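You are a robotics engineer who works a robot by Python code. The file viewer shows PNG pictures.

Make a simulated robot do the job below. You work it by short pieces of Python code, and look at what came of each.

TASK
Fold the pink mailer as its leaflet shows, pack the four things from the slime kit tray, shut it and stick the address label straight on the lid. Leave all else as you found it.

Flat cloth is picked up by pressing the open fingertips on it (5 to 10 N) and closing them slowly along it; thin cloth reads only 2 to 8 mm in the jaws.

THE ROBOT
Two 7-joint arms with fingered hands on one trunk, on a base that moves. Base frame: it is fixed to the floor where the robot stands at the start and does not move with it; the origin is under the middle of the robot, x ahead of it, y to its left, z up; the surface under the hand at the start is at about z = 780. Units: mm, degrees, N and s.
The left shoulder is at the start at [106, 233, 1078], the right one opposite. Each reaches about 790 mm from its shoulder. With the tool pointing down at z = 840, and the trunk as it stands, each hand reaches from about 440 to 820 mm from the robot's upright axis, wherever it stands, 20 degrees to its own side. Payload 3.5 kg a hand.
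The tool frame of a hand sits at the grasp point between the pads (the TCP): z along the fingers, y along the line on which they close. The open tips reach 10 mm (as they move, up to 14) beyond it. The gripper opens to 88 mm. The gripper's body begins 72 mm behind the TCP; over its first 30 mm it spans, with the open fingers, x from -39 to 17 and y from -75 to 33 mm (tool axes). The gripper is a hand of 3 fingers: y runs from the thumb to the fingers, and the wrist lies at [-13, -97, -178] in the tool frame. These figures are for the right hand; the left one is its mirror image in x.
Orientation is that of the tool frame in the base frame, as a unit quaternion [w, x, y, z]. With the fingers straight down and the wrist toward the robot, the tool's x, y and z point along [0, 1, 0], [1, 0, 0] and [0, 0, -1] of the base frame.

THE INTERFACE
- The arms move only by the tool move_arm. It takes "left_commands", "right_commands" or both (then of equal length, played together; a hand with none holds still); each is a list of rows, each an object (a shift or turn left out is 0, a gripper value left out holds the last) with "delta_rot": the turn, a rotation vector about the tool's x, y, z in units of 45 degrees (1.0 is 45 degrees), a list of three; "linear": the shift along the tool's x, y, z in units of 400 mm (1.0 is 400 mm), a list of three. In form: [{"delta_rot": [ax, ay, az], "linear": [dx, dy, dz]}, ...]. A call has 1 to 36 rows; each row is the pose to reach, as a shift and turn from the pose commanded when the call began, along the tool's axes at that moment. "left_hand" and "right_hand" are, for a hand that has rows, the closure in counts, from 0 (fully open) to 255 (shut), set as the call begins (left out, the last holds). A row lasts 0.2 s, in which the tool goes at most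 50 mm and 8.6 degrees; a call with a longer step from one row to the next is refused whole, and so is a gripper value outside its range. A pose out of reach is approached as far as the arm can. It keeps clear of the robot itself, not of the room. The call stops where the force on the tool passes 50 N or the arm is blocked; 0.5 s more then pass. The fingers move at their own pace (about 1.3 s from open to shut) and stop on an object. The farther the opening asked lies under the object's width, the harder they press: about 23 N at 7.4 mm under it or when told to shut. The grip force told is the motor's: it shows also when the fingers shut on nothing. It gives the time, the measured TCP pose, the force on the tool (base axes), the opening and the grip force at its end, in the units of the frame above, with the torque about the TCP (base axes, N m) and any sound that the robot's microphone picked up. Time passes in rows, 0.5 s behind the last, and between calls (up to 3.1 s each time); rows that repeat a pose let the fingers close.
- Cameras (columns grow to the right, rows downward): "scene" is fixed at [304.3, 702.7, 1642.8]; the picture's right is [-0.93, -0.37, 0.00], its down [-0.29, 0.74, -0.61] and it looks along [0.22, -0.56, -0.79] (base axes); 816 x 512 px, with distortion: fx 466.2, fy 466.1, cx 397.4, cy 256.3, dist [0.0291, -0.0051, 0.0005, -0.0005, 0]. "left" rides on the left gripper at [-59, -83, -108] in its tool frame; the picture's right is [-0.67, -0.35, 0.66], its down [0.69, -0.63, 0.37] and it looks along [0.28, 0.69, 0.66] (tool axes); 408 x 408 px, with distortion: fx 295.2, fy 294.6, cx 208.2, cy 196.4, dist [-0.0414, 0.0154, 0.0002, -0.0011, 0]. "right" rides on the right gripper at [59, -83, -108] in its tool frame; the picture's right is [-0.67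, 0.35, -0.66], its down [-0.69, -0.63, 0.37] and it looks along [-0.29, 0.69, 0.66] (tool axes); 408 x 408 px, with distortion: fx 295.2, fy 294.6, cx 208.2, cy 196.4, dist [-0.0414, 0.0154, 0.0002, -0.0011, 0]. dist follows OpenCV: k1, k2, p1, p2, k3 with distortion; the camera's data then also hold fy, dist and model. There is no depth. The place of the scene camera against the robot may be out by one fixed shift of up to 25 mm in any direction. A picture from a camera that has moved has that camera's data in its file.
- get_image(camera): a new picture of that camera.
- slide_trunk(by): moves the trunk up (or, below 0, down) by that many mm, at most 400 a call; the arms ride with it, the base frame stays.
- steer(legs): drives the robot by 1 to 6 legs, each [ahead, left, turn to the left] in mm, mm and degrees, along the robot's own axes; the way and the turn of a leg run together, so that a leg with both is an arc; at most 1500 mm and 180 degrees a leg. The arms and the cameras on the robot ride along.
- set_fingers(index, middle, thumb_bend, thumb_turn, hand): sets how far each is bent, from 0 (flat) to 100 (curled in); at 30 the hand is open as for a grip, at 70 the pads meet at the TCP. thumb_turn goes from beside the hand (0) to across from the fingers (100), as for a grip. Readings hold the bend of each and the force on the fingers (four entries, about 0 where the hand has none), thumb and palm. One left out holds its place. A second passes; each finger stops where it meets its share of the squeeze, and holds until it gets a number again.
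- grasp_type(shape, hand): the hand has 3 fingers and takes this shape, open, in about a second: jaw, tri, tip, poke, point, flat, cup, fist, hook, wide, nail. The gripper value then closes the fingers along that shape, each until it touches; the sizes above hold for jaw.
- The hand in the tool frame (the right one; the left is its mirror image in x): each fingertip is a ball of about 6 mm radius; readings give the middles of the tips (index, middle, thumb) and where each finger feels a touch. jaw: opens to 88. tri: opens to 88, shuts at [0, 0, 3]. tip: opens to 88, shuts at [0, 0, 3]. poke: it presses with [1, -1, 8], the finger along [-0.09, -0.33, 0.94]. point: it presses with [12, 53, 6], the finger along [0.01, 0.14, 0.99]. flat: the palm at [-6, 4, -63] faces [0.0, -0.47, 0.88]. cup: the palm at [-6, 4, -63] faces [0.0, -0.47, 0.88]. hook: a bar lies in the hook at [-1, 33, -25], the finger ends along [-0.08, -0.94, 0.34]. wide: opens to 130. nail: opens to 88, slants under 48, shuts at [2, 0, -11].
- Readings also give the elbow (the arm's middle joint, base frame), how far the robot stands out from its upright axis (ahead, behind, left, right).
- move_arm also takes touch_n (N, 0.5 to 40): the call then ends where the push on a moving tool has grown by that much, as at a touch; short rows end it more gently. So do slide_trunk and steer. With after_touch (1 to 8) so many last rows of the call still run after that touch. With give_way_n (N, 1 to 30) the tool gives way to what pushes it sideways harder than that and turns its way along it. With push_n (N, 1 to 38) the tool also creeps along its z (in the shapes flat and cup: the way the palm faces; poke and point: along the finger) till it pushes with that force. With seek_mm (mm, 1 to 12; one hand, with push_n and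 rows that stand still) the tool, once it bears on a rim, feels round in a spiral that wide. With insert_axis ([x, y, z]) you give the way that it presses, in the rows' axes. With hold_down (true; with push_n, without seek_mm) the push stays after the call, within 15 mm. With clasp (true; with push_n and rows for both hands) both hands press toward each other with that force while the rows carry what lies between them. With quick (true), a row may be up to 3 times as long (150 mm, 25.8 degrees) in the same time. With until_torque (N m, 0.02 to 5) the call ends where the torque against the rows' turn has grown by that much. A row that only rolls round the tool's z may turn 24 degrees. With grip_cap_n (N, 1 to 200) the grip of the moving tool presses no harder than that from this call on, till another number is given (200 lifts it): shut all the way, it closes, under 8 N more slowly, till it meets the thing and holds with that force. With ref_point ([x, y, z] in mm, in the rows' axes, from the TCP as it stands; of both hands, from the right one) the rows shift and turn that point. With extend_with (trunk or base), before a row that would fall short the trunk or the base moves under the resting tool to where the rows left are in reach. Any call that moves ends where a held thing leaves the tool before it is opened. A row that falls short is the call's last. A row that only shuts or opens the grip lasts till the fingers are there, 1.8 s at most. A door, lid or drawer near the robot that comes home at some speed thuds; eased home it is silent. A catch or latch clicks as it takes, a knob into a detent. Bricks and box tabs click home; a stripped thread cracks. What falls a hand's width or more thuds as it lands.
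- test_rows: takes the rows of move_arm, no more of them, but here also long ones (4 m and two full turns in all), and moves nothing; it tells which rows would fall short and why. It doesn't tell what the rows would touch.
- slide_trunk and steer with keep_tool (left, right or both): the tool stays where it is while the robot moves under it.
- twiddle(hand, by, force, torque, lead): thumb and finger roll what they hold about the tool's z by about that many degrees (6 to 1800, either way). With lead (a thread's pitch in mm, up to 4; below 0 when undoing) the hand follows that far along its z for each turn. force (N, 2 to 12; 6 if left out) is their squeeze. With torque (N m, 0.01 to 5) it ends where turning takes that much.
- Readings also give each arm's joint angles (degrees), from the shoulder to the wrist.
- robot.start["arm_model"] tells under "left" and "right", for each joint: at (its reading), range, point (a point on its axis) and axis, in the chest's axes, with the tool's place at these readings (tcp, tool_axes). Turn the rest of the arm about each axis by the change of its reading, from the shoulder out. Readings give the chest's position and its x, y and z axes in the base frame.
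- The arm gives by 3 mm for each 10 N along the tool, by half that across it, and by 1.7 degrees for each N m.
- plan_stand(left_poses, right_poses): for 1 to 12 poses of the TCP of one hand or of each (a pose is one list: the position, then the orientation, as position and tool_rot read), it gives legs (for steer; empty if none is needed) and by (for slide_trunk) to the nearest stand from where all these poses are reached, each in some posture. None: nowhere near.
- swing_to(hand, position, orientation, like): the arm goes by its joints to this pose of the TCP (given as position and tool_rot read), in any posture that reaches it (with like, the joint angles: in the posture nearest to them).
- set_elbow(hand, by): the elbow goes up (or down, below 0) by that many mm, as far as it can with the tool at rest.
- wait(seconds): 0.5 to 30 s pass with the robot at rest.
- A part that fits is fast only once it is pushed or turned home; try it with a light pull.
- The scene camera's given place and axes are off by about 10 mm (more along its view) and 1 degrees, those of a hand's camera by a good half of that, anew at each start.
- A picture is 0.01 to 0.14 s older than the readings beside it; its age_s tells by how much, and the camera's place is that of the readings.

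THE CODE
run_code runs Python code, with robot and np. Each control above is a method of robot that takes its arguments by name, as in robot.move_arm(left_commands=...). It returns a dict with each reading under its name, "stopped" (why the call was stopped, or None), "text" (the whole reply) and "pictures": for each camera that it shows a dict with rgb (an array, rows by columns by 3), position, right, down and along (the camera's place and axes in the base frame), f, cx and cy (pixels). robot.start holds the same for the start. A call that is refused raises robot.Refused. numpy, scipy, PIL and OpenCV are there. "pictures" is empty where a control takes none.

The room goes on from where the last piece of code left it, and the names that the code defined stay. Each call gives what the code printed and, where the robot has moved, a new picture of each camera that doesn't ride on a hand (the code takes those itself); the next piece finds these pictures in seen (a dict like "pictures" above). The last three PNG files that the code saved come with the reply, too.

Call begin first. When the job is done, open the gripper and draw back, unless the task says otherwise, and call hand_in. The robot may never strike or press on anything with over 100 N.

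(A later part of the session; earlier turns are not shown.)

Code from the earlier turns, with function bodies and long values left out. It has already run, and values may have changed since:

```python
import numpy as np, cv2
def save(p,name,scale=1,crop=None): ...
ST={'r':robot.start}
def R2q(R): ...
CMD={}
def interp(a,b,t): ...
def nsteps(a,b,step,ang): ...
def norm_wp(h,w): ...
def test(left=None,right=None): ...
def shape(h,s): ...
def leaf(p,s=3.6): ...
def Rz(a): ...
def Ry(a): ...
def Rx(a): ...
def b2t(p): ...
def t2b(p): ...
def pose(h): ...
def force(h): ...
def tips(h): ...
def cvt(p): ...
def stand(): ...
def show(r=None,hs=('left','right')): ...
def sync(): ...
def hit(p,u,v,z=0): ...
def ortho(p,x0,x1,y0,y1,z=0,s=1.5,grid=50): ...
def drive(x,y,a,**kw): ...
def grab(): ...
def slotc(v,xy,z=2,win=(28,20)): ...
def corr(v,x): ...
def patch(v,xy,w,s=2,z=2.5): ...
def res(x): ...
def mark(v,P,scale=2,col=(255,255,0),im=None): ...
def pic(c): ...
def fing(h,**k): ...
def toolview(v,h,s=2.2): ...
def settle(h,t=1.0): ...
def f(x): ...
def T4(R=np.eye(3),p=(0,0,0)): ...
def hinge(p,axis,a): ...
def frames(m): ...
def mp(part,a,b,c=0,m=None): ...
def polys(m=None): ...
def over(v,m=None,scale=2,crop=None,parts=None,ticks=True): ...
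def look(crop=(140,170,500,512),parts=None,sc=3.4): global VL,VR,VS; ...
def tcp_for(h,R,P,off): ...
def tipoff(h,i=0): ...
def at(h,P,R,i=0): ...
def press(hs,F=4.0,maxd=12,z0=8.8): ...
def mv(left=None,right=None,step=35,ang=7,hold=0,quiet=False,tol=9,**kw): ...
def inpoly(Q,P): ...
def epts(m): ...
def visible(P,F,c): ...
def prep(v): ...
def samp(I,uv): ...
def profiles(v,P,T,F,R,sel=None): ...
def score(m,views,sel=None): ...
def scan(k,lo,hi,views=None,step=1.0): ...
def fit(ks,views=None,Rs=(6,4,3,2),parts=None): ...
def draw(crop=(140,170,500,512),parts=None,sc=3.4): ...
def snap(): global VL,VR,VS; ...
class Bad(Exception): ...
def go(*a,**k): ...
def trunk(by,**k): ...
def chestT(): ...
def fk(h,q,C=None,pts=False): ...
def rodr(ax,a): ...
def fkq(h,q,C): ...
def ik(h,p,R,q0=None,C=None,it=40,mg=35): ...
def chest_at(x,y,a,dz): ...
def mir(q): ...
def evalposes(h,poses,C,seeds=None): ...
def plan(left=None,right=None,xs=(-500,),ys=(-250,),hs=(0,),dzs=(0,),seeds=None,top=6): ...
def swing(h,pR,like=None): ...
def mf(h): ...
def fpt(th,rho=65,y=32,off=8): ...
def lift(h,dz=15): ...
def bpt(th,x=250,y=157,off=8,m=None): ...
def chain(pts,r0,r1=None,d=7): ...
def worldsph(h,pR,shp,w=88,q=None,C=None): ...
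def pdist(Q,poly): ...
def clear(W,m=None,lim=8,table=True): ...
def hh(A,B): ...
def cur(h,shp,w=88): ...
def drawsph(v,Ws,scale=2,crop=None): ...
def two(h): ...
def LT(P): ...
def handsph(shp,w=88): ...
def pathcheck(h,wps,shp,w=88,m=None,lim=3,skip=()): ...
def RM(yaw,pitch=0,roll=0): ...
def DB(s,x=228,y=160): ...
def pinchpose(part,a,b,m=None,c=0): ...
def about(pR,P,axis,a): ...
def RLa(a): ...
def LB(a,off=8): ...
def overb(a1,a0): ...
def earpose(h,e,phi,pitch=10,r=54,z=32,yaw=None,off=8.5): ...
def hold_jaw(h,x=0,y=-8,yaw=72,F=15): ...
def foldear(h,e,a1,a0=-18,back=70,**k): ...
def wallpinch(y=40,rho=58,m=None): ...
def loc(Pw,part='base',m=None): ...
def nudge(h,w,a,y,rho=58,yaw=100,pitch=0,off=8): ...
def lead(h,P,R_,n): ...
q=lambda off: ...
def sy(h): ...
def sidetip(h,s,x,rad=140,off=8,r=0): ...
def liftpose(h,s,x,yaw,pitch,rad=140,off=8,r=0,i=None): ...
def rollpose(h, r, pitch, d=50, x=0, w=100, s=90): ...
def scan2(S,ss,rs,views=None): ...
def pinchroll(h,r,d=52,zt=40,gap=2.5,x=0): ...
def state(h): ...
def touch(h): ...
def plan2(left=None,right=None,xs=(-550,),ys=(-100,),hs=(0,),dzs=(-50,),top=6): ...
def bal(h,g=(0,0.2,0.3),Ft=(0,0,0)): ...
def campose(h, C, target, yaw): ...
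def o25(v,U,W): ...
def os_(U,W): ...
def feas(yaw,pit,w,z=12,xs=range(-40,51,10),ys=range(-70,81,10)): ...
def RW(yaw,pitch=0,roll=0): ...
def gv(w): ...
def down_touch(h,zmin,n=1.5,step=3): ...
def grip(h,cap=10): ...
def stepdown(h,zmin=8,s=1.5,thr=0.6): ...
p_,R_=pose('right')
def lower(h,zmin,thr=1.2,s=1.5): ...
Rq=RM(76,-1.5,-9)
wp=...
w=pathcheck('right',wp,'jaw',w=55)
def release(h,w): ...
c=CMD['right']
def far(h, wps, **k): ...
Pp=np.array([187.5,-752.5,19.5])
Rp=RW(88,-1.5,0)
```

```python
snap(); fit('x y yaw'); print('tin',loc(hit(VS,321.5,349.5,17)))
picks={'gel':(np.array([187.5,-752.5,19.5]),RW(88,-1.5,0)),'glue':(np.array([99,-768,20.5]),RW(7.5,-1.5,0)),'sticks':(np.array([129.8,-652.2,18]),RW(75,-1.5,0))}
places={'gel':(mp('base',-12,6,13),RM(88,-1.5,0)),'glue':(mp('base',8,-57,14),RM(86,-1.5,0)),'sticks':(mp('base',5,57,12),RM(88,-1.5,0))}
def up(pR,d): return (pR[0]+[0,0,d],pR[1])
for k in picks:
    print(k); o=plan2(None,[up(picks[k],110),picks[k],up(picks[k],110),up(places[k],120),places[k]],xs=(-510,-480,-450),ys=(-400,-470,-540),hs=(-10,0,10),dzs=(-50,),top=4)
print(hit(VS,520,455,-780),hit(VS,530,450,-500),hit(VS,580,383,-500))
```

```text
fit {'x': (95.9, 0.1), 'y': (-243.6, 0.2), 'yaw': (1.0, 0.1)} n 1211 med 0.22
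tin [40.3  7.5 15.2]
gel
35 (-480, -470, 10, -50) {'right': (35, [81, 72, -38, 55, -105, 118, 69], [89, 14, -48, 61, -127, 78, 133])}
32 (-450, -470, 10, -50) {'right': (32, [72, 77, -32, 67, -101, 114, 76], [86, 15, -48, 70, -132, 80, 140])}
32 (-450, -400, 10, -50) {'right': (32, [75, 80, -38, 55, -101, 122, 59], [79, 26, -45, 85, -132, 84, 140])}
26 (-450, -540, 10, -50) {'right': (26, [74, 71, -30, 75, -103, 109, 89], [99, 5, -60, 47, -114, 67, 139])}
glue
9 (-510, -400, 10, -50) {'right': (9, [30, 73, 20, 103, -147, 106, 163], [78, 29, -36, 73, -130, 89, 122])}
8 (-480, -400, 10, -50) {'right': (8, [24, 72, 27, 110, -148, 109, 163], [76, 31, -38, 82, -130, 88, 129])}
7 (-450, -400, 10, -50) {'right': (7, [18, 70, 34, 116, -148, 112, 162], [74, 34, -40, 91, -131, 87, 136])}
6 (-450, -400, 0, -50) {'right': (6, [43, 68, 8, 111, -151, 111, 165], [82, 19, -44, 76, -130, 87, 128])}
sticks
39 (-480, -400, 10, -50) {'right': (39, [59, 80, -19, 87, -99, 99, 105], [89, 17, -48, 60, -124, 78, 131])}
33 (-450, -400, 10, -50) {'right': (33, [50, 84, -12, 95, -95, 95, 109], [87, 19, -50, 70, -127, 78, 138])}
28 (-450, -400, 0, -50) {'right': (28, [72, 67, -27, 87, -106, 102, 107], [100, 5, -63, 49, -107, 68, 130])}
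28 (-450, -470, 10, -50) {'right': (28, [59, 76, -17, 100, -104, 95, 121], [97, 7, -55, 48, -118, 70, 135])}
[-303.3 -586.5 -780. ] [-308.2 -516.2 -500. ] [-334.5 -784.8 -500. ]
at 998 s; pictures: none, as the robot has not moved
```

```python
sy('right'); go(right=(np.array([100,-700,150.]),RW(80,-1.5,0)),step=25,hold=1)
go(left=(CMD['left'][0]+[-60,0,0],None),hold=1)
drive(-470,-450,10); print(pose('left')[0],pose('right')[0])
Pp,Rp=picks['gel']
far('right',[(Pp+[-10,0,100],Rp)],right_hand=gv(52))
go(right=(Pp+[0,0,28],Rp),step=20,hold=2); print(tips('right'))
snap()
def rect(c,a,L,W,z): return np.array([np.r_[np.array(c)+Rz(a)[:2,:2]@[sx*L/2,sy_*W/2],z] for sx,sy_ in ((1,1),(1,-1),(-1,-1),(-1,1))])
save(mark(VR,rect((187.5,-752.5),-1,61,36,21),scale=3),'b.png')
```

```text
stand [-469.9 -449.9   10.1] None
[-197.5   -7.9  202. ] [ 185.2 -639.   150. ]
far err [ 1.6  0.8 -0.5] -> [ 1.6  0.8 -0.5]
[[ 185.8 -720.5   44.6]
 [ 199.8 -721.7   44.2]
 [ 188.7 -784.9   43.3]]
at 1009 s; pictures: scene, b.png
```

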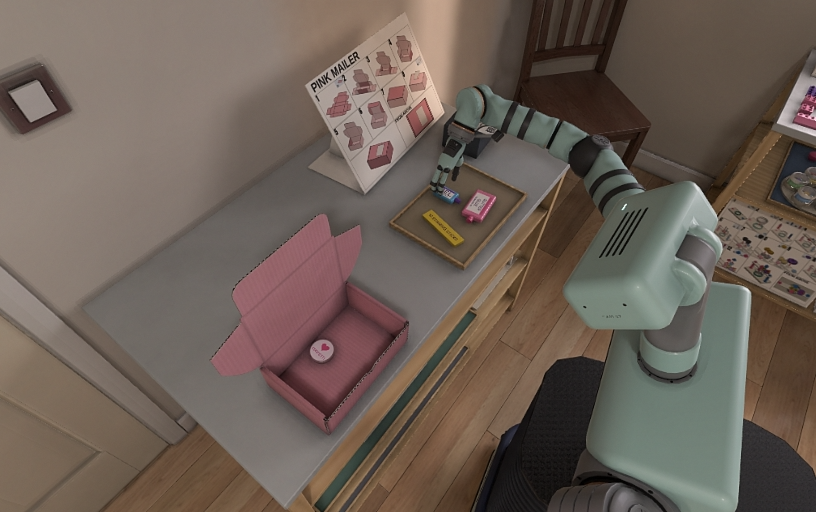

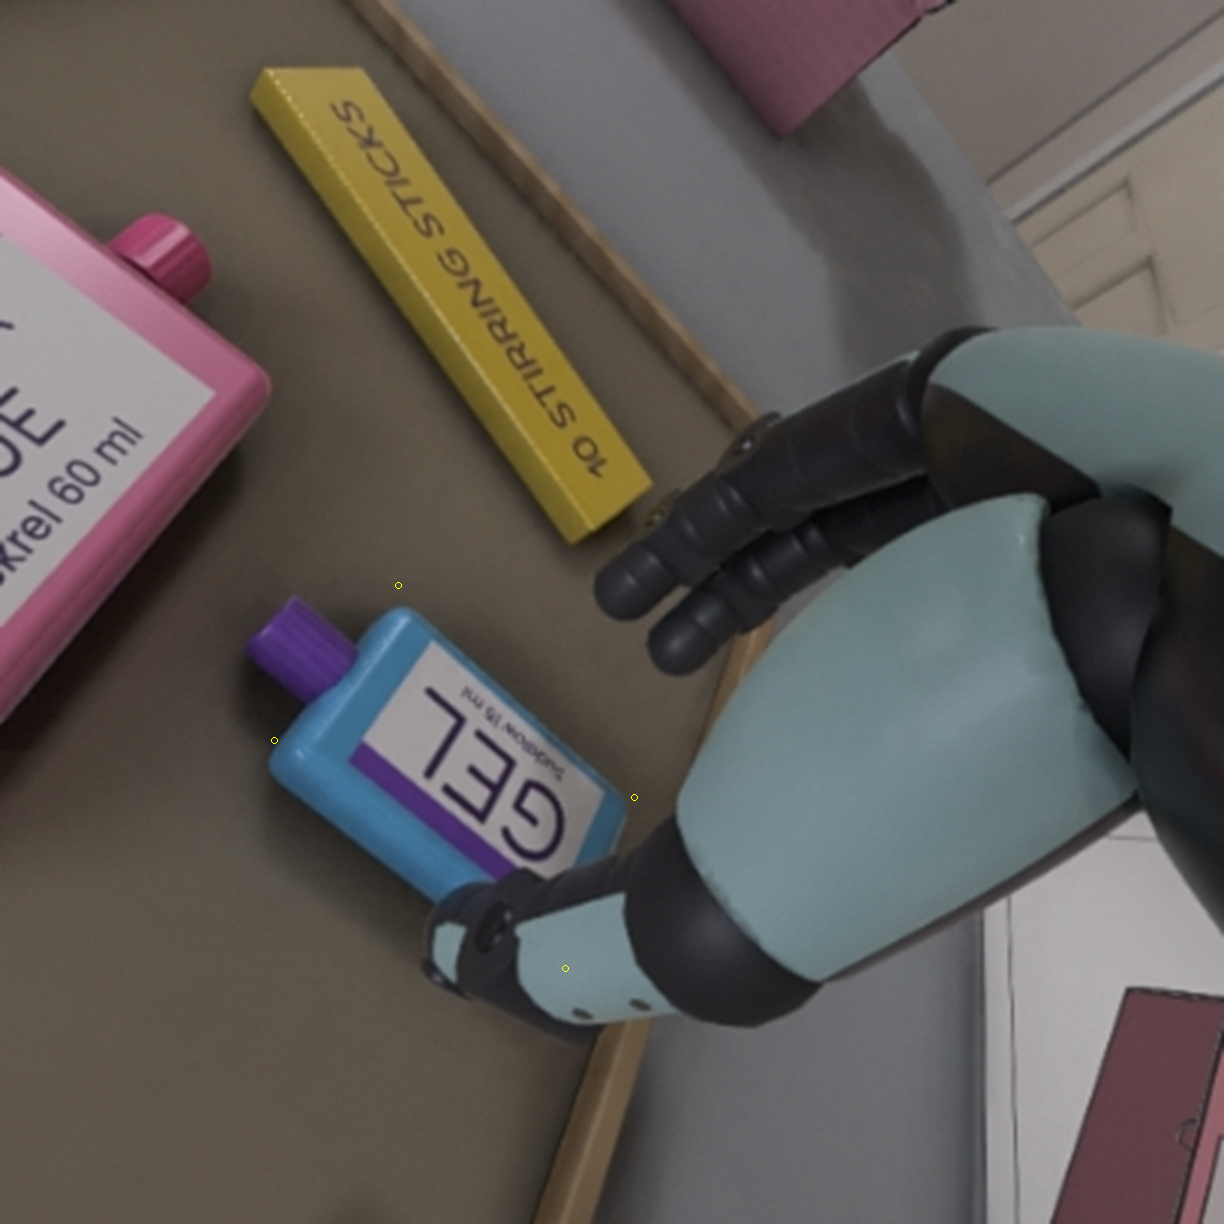

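```python
def pick(h,dxy=(0,0),cap=10,lift=40):
    dz=tips(h)[:,2].min()-17.5
    go(**{h:(CMD[h][0]+[dxy[0],dxy[1],-dz],None)},step=8,hold=2)
    stepdown(h,zmin=11,s=1.2)
    go(**{h:(CMD[h][0]+[0,0,1.2],None)},hold=1)
    grip(h,cap); z=pose(h)[0][2]
    go(**{h:(CMD[h][0]+[0,0,lift],None)},step=8,hold=2); print(ST['r'][h+'_gripper_width'],ST['r'][h+'_finger forces'],np.round(mf(h),1))
    return z
zg=pick('right',(-2.5,-0.5))
snap(); save(VR['rgb'],'a.png',2.5)
```

```text
[18.  17.6 16.7] [0.0, 0.0, 0.1, 0.1, 0.0, 0.1] [-0.8 -0.2  1. ]
[17.9 17.5 16.6] [0.0, 0.0, 0.0, 0.1, 0.0, 0.1] [-0.4  0.6 -0.2]
[15.8 15.4 14.5] [0.1, 0.0, 0.1, 0.0, 0.1, 0.0] [-0.2 -0.6  0.3]
[15.6 15.1 13.4] [0.0, 0.1, 0.0, 0.1, 2.8, 0.0] [-0.2  0.1  2.9]
grip None 29.3 10.3 [5.7, 3.9, 0.0, 0.1, 10.8, 0.0] [[182.7, -735.5, 16.4], [196.5, -736.3, 15.8], [185.3, -778.8, 17.6]] [ 0.1 -0.8  1.8]
29.3 [5.7, 4.0, 0.0, 0.1, 9.7, 0.0] [-0.   0.   0.2]
at 1021 s; pictures: scene, a.png
```

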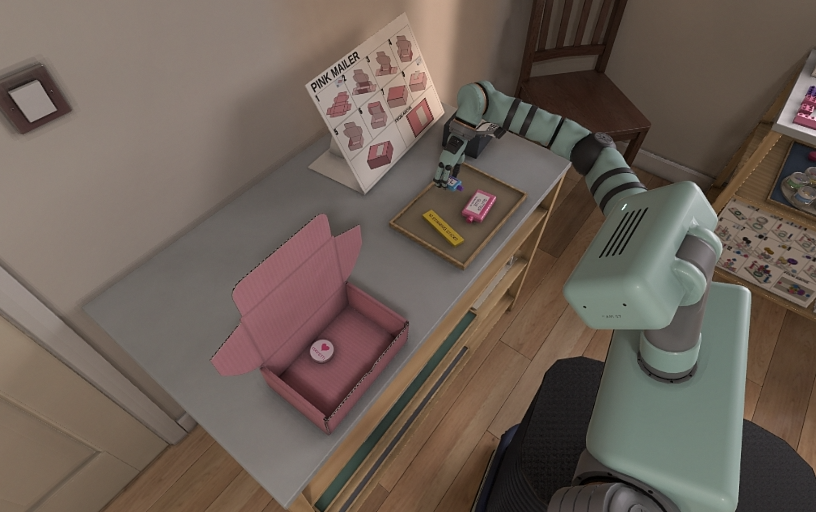

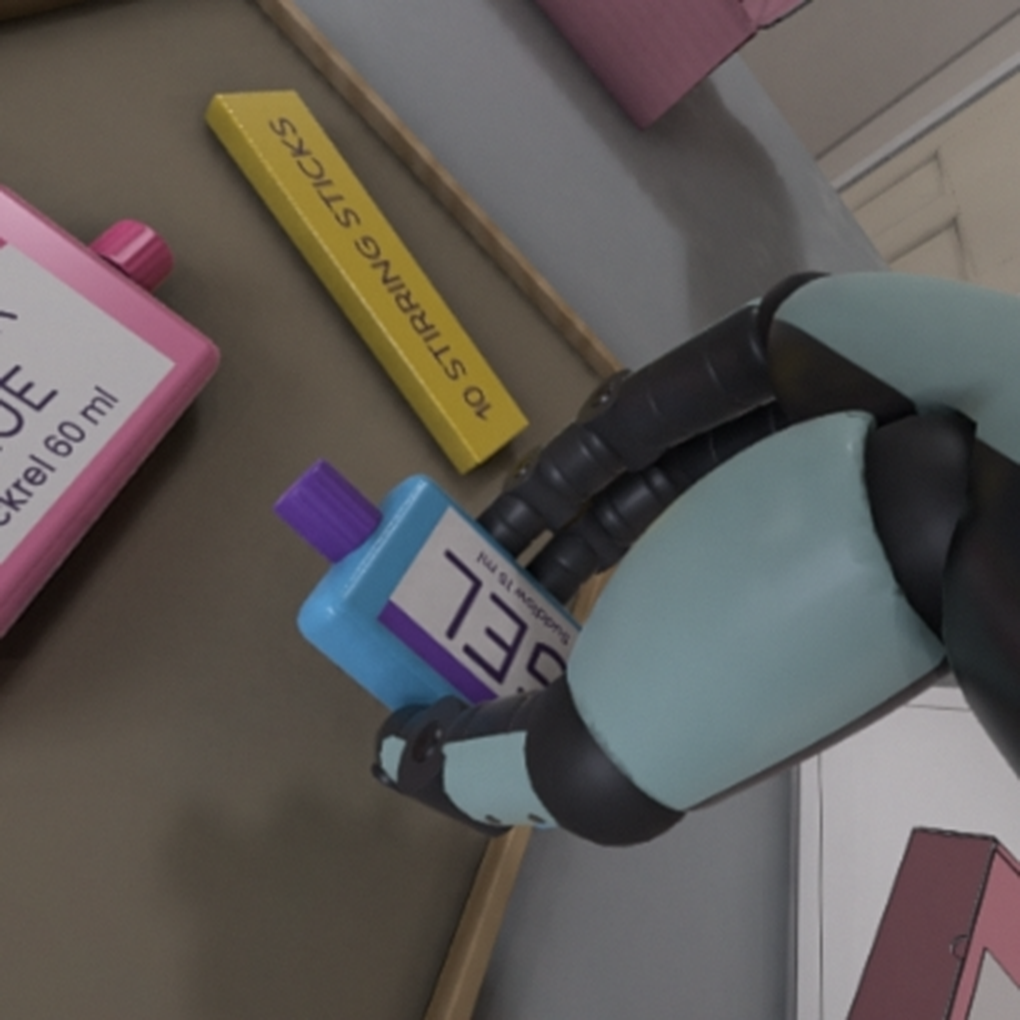

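```python
print(zg)
Rq=RM(88,-1.5,0); c=CMD['right']
wp=[(c[0]+[-30,0,90],c[1]),(mp('base',-25,-200,150),Rq),(mp('base',-22,6,135),Rq)]
assert not pathcheck('right',wp,'jaw',w=35)
far('right',wp)
go(right=(mp('base',-22,6,45),Rq),step=20,hold=2); sy('right'); print(loc(pose('right')[0]))
go(right=(mp('base',-22,7,zg-8+3.3+3-1.8),Rq),step=8,hold=2); print(loc(pose('right')[0]),mf('right'))
go(right=(mp('base',-10,7,zg-8+3.3+3-1.8),Rq),step=3,hold=2); print(loc(pose('right')[0]),mf('right'))
lower('right',9,s=1.2)
release('right',40)
c=CMD['right']; go(right=[(c[0]+[0,0,25],None),(c[0]+[-10,0,115],None)],step=20,hold=2)
snap(); save(VR['rgb'],'a.png',2.5)
```

```text
19.39999999999998
path right margin 30 {}
far err [-4.2 -0.1  1.3] -> [ 0.6 -0.7  2.2]
[-23.1   6.   44.6]
[-23.    6.8  14.6] [ 0.3  0.1 -0.6]
[-9.8  7.7 14. ] [ 0.2  0.2 -0.1]
 z 15.7 [-0.  -0.2 -0.5]
 z 15.5 [ 0.1  0.1 -0.3]
 z 13.7 [-0.1  0.3 -0.1]
 z 13.5 [0.3 1.1 3.4]
rel 39.7 [0.0, 0.0, 0.0, 0.1, 0.4, 0.0] [0.1 0.3 1.1]
at 1042 s; pictures: scene, a.png
```

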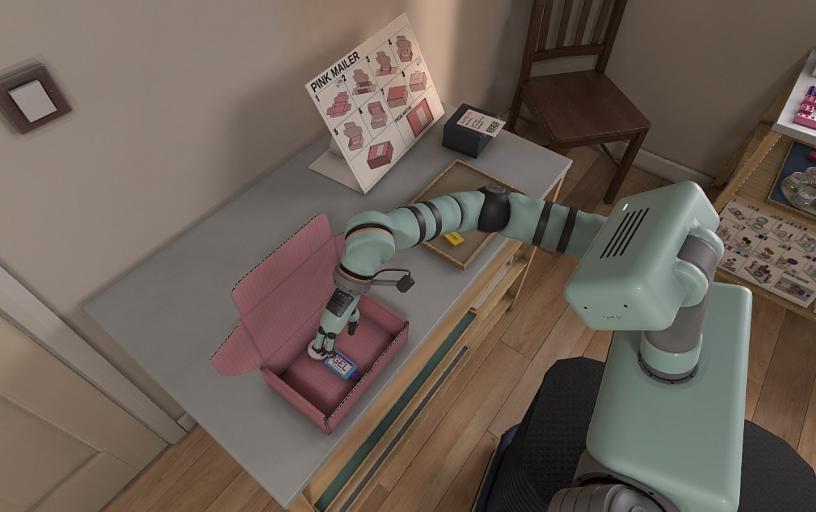

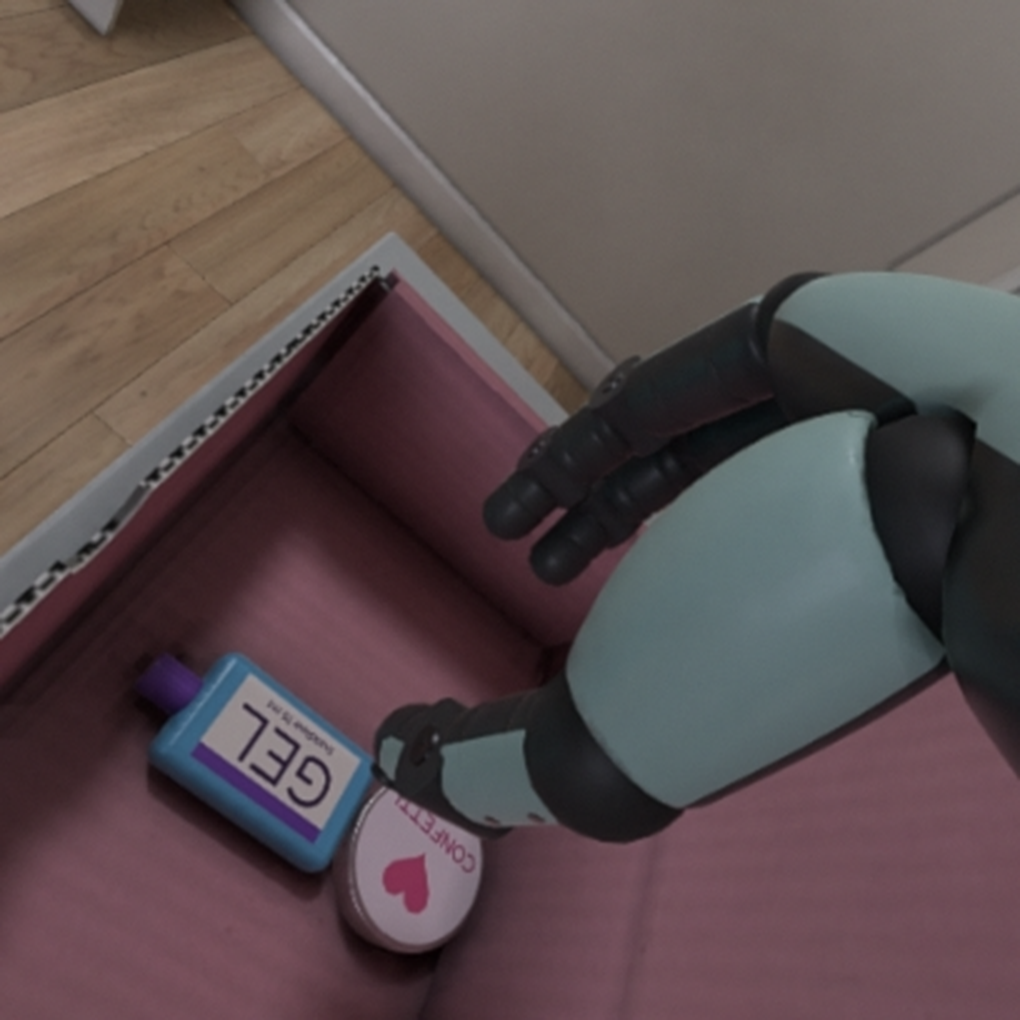

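```python
fit('x y yaw')
for n_,(u,v) in {'gel cap':(160,668),'gel fl':(237,655),'gel fr':(155,745),'tin':(420,868)}.items(): print(n_,np.round(loc(hit(VR,u/2.5-.5,v/2.5-.5,17)),1))
Pp,Rp=picks['sticks']
far('right',[(mp('base',-25,-200,150),Rp),(Pp+[-5,0,100],Rp)],right_hand=gv(46))
go(right=(Pp+[0,0,28],Rp),step=20,hold=2); print(tips('right'))
snap(); save(mark(VR,rect((129.8,-652.2),-14.9,122,30,18),scale=3),'b.png')
```

```text
fit {'x': (96.5, 0.1), 'y': (-243.6, 0.2), 'yaw': (0.8, 0.1)} n 1072 med 0.27
gel cap [-50.2   7.1  15.2]
gel fl [-35.5  22.7  15.2]
gel fr [-38.9  -9.3  15.2]
tin [48.   3.4 15.2]
far err [-1.5 -3.2  3.8] -> [-0.9  1.5  0.6]
[[ 132.8 -625.9   42.9]
 [ 147.7 -629.3   42.7]
 [ 121.6 -682.6   42.3]]
at 1051 s; pictures: scene, b.png
```

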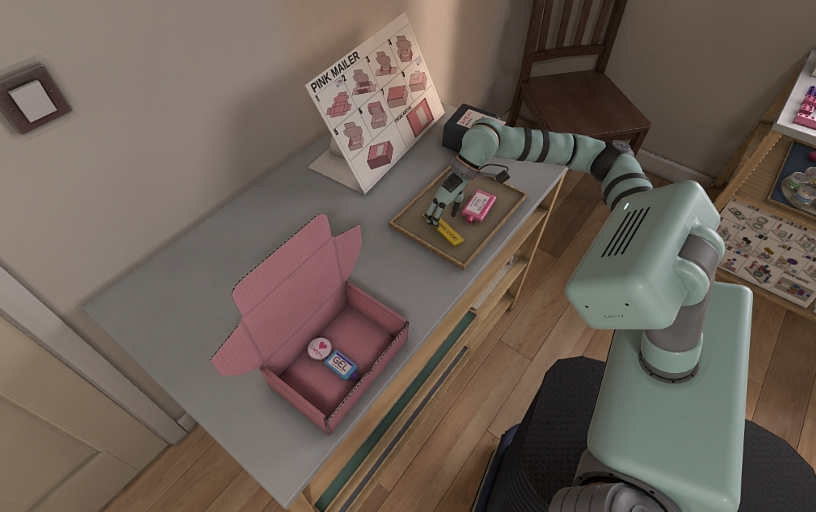

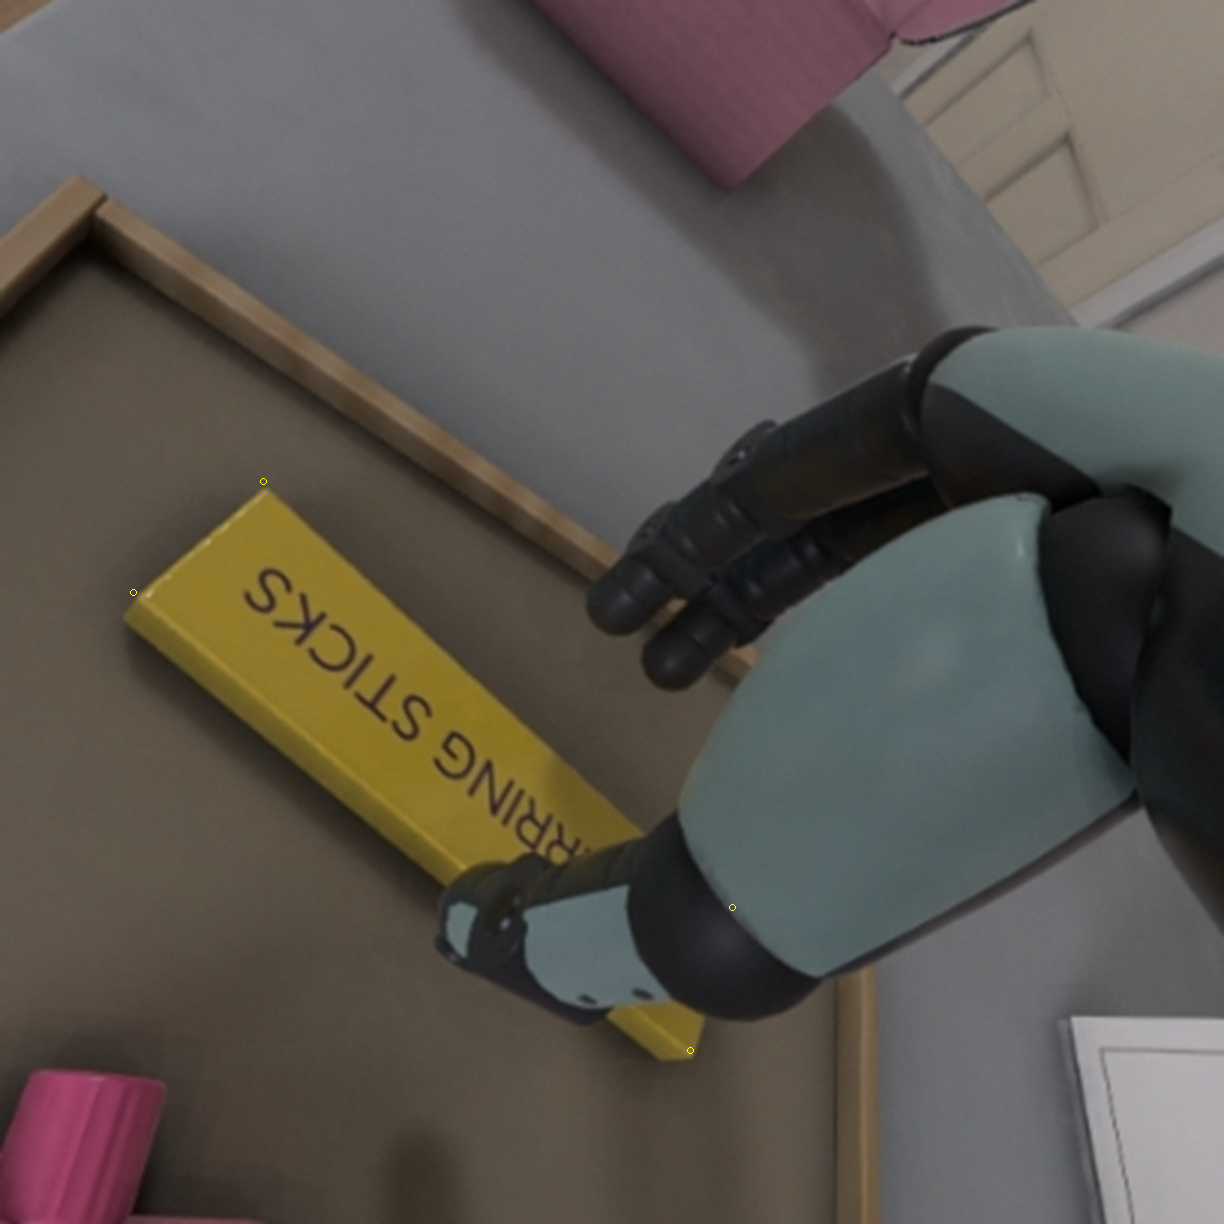

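```python
h='right'
dz=tips(h)[:,2].min()-17
go(right=(CMD[h][0]+[0,2,-dz],None),step=8,hold=2)
stepdown(h,zmin=11,s=1.2)
grip(h,10); zg=pose(h)[0][2]; print(zg)
go(right=(CMD[h][0]+[0,0,30],None),step=6,hold=2); print(ST['r'][h+'_gripper_width'],ST['r'][h+'_finger forces'],np.round(mf(h),1))
snap(); save(VR['rgb'],'a.png',2.5)
```

```text
[16.3 16.1 15.7] [0.0, 0.0, 0.1, 0.1, 0.0, 0.0] [-0.7  0.1  0.1]
[15.9 15.7 15.3] [0.0, 0.1, 0.0, 0.0, 0.5, 0.0] [1.2 1.1 1. ]
[15.7 15.5 15.1] [0.0, 0.0, 0.0, 0.0, 2.8, 0.1] [ 0.8 -0.5  3.5]
grip None 19.2 9.7 [6.6, 3.7, 0.0, 0.0, 14.1, 0.0] [[127.9, -640.9, 14.9], [142.7, -644.3, 15.4], [123.2, -678.7, 15.6]] [-0.5 -1.5  4. ]
19.100000000000026
18.6 [6.8, 4.0, 0.0, 0.0, 10.9, 0.1] [ 0.5 -0.1  0.2]
at 1061 s; pictures: scene, a.png
```

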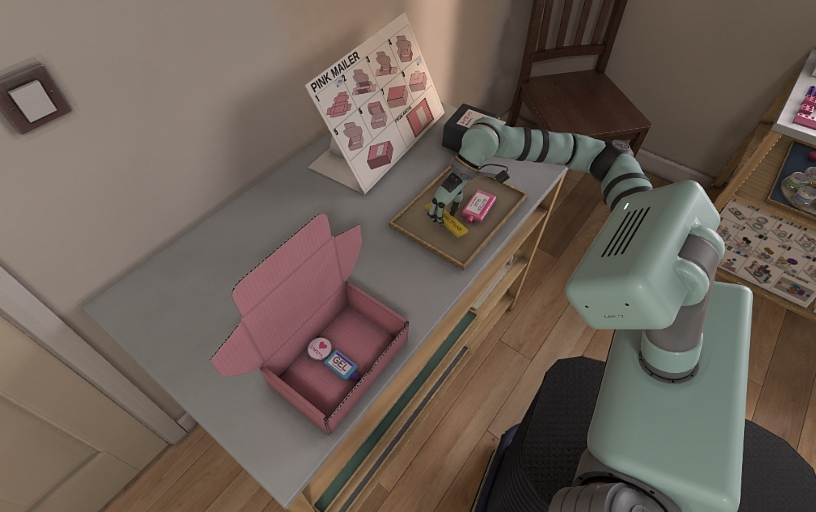

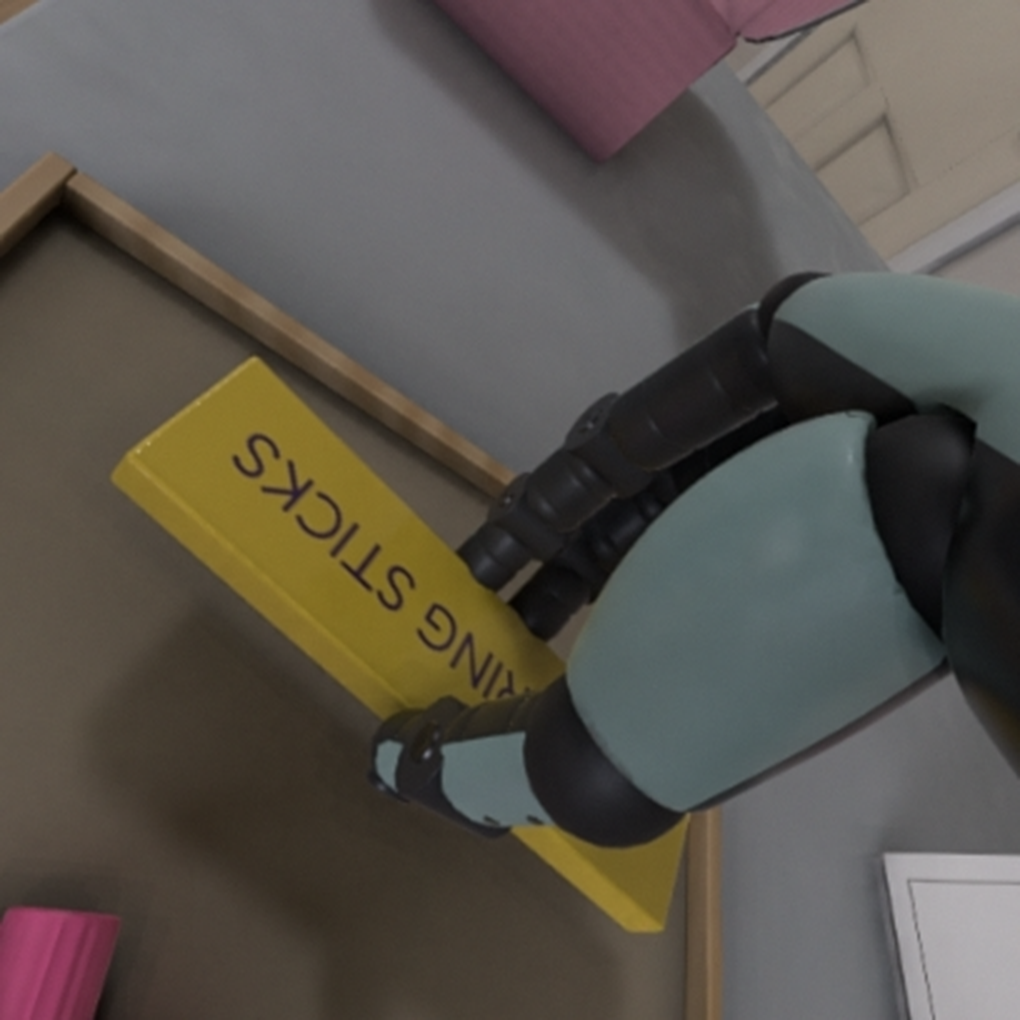

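```python
Rq=RM(89,-1.5,0); c=CMD['right']
wp=[(c[0]+[-20,0,100],c[1]),(mp('base',-15,-200,150),Rq),(mp('base',2,58,135),Rq)]
assert not pathcheck('right',wp+[(mp('base',5,58,20),Rq)],'jaw',w=25)
far('right',wp)
go(right=(mp('base',4,58,95),Rq),step=20,hold=2); sy('right'); print(loc(pose('right')[0]))
go(right=(mp('base',5,59,zg-8+3.3+4-1.8),Rq),step=12,hold=2); print(loc(pose('right')[0]),mf('right'))
lower('right',9,s=1.2)
go(right=(CMD['right'][0]+[0,-3,1],None),hold=1)
release('right',40)
c=CMD['right']; go(right=[(c[0]+[0,0,25],None),(c[0]+[-10,-20,125],None)],step=20,hold=2)
snap(); save(VR['rgb'],'a.png',2.5)
Pp,Rp=picks['glue']
o=plan2(None,[up(picks['glue'],110),picks['glue']],xs=(-540,-500),ys=(-400,-330,-260),hs=(-20,-10,0,10),dzs=(-50,),top=5)
o=plan2(None,[up(picks['glue'],110),picks['glue'],up(picks['glue'],110),up(places['glue'],120),places['glue']],xs=(-540,-500),ys=(-400,-330,-260),hs=(-20,-10,0,10),dzs=(-50,),top=5)
```

```text
path right margin 33 {}
far err [-0.1  1.8 -2. ] -> [-0.7 -0.6  0.3]
[ 4.8 58.8 93.7]
[ 3.8 57.6 16.6] [-0.1  0.4 -0.4]
 z 18.0 [-0.1 -0.2 -0.1]
 z 15.3 [ 0.2 -0.5  0.2]
 z 15.0 [ 0.5  0.2 -0.2]
 z 13.7 [0.1 0.2 0.1]
 z 13.6 [0.8 0.1 2.4]
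rel 40.5 [0.0, 0.1, 0.1, 0.1, 0.1, 0.0] [0.1 0.1 0.2]
27 (-540, -260, -10, -50) {'right': (27, [81, 62, -30, 57, -130, 87, 143], [69, 57, -25, 58, -131, 75, 145])}
26 (-540, -260, 0, -50) {'right': (26, [62, 77, -16, 67, -126, 87, 146], [48, 67, -6, 68, -132, 78, 146])}
25 (-500, -260, -20, -50) {'right': (25, [88, 53, -35, 58, -131, 86, 145], [76, 48, -32, 59, -132, 75, 147])}
24 (-500, -260, 10, -50) {'right': (24, [47, 120, -49, 83, -59, 47, 147], [44, 112, -58, 85, -54, 30, 148])}
23 (-500, -260, -10, -50) {'right': (23, [71, 67, -21, 71, -132, 90, 147], [58, 61, -17, 72, -134, 79, 149])}
26 (-540, -260, 0, -50) {'right': (26, [62, 77, -16, 67, -126, 87, 146], [83, 30, -39, 59, -119, 93, 101])}
24 (-500, -260, 10, -50) {'right': (24, [47, 120, -49, 83, -59, 47, 147], [73, 57, -45, 89, -105, 79, 121])}
23 (-500, -260, -10, -50) {'right': (23, [71, 67, -21, 71, -132, 90, 147], [88, 19, -45, 57, -118, 91, 102])}
22 (-500, -260, 0, -50) {'right': (22, [48, 82, -5, 78, -123, 87, 150], [77, 34, -38, 75, -122, 93, 110])}
20 (-540, -260, 10, -50) {'right': (20, [35, 107, -23, 72, -80, 60, 150], [76, 52, -45, 76, -105, 83, 112])}
at 1083 s; pictures: scene, a.png
```

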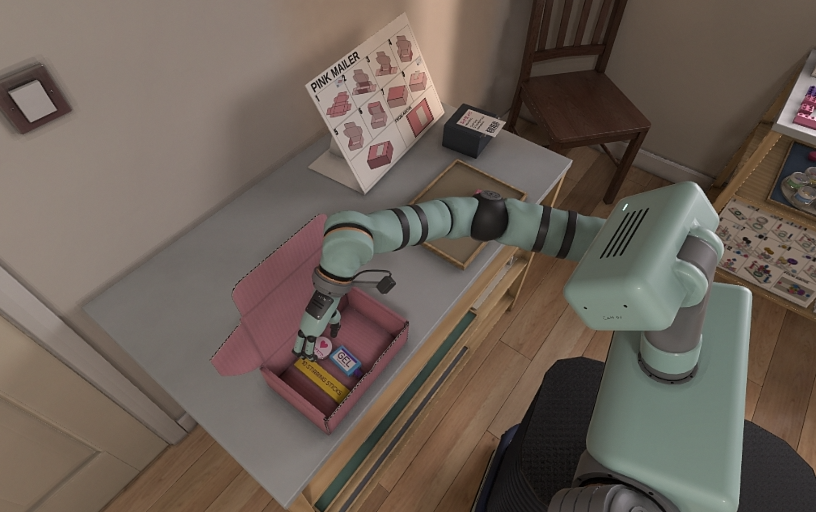

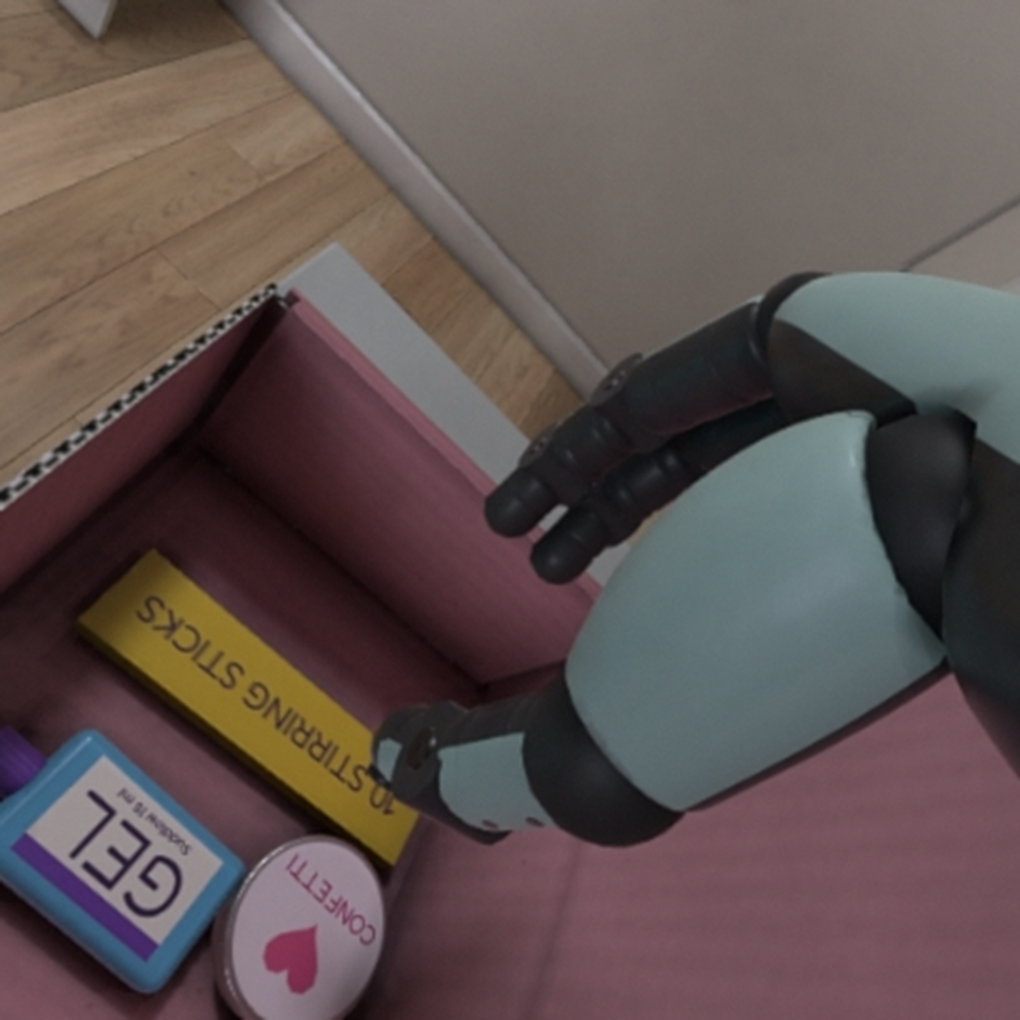

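```python
fit('x y yaw')
a=ortho(VR,0,190,-370,-120,z=16,s=4); save(a,'a.png')
for n_,(u,v) in {'gel fl':(92,731),'gel bl':(243,868),'gel br':(150,992),'tin':(302,935),'st fl':(155,550),'st fr':(77,620),'st br':(395,865)}.items(): print(n_,np.round(loc(hit(VR,u/2.5-.5,v/2.5-.5,15)),1))
```

```text
fit {'x': (96.2, 0.1), 'y': (-243.7, 0.2), 'yaw': (0.8, 0.1)} n 1064 med 0.25
gel fl [-34.8  13.3  13.2]
gel bl [20.3  6.4 13.2]
gel br [ 16.2 -27.   13.2]
tin [45.5  0.5 13.2]
st fl [-55.3  63.1  13.2]
st fr [-57.1  33.5  13.2]
st br [63.2 30.3 13.2]
at 1083 s; pictures: a.png
```

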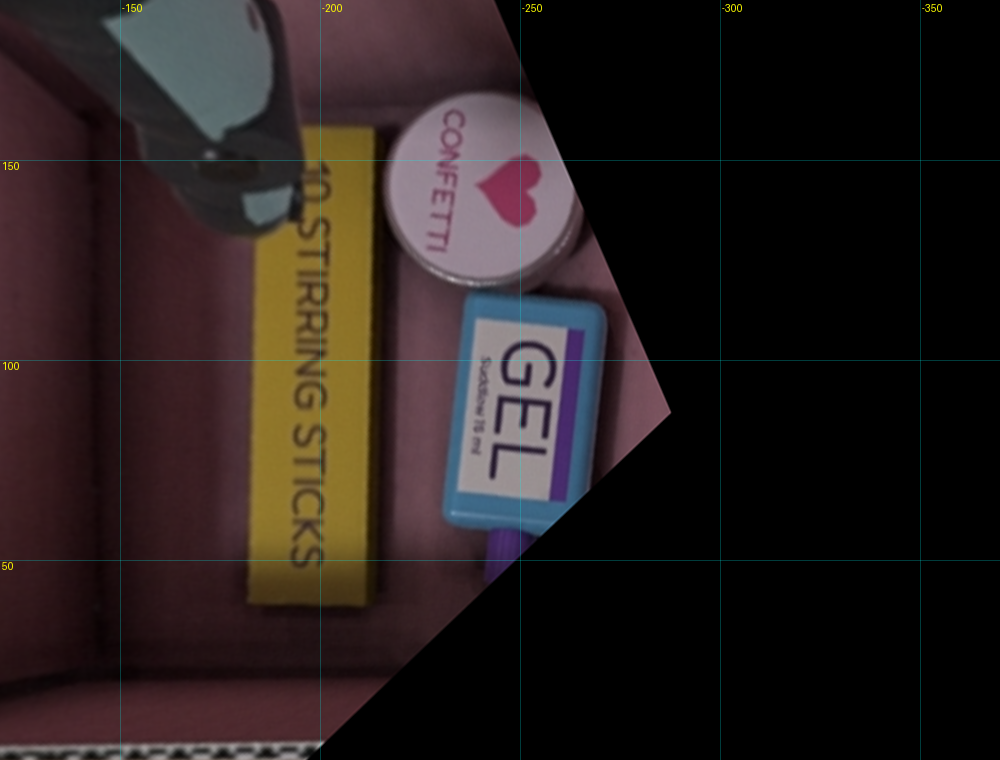

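```python
Rq=RM(88,0,0)
go(right=(mp('base',-8,-56,125),Rq),right_hand=235,step=25,hold=2); sy('right')
wp=[(mp('base',-8,-56,40),Rq),(mp('base',-8,-56,13),Rq)]
print(pathcheck('right',wp,'jaw',w=8))
go(right=wp,step=15,hold=2); state('right')
go(right=(mp('base',-8,-27,13),Rq),step=4,hold=2); state('right')
go(right=[(mp('base',-8,-33,16),Rq),(mp('base',-12,-45,130),Rq)],step=20,hold=2)
snap(); fit('x y yaw'); save(ortho(VR,0,190,-370,-120,z=16,s=4),'a.png')
```

```text
path right margin 31 {('mid', 'base'): 2}
{('mid', 'base'): 2}
  tips [[-12.3, -46.6, 10.1], [2.1, -46.2, 10.8], [-8.0, -65.2, 11.8]] ff [0.0, 0.0, 0.0, 0.0, 0.0, 0.0] F [-0.1  0.2 -0.4] w 7.3 []
  tips [[-11.8, -19.7, 10.9], [2.6, -19.3, 11.6], [-7.5, -38.3, 12.6]] ff [0.1, 0.1, 0.0, 0.1, 0.0, 0.0] F [ 0.2  0.1 -0.3] w 7.3 []
fit {'x': (96.4, 0.1), 'y': (-243.4, 0.2), 'yaw': (0.8, 0.1)} n 1136 med 0.27
at 1095 s; pictures: scene, a.png
```

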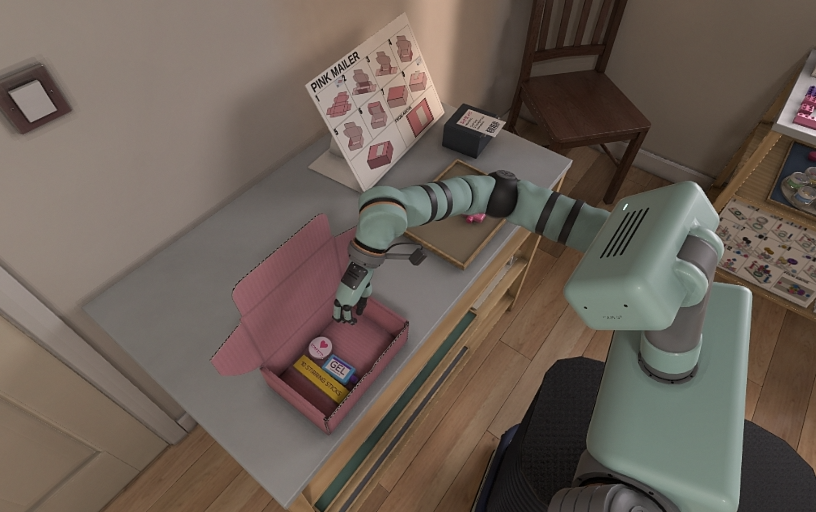

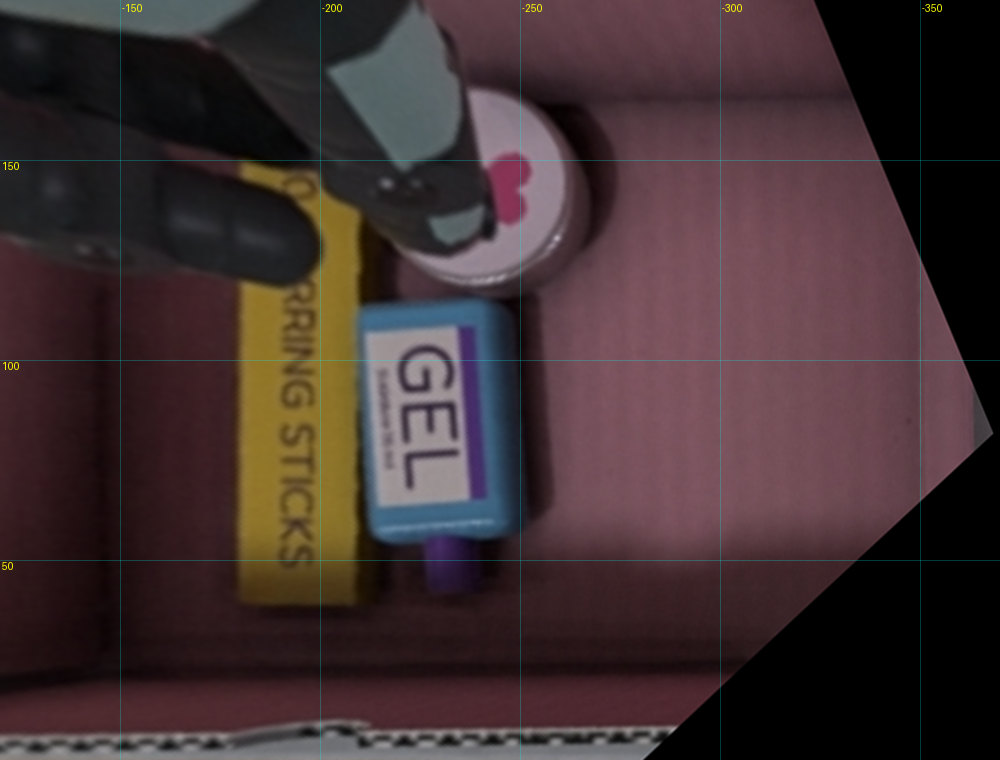

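```python
go(right=(CMD['right'][0]+[-30,-30,25],None),step=25,hold=1)
drive(-540,-260,0); print(pose('left')[0],pose('right')[0])
Pp,Rp=picks['glue']
wp=[(np.array([40,-450,160.]),RW(50,-1.5,0)),(Pp+[-5,0,110],Rp)]
assert not pathcheck('right',wp,'jaw'); test(right=wp+[(Pp,Rp)])
far('right',wp,right_hand=gv(70))
go(right=(Pp+[0,0,30],Rp),step=20,hold=2); print(tips('right'))
snap(); save(mark(VR,rect((99,-768),7.5,54,94,24),scale=3),'b.png')
```

```text
stand [-542.5 -263.4   -0.3] None
[-192.5  125.8  200.5] [   2.  -225.   157.7]
path right margin 26 {}
every row is in reach
right fingertips at the last pose, as now bent (base frame): [[400.0, -122.0, 797.0], [398.0, -136.0, 797.0], [380.0, -124.0, 797.0]]
far err [-1.1 -0.1  0.4] -> [-1.1 -0.1  0.4]
[[ 137.8 -758.3   47.5]
 [ 140.5 -772.1   48.6]
 [  56.9 -773.4   46.9]]
at 1109 s; pictures: scene, b.png
```

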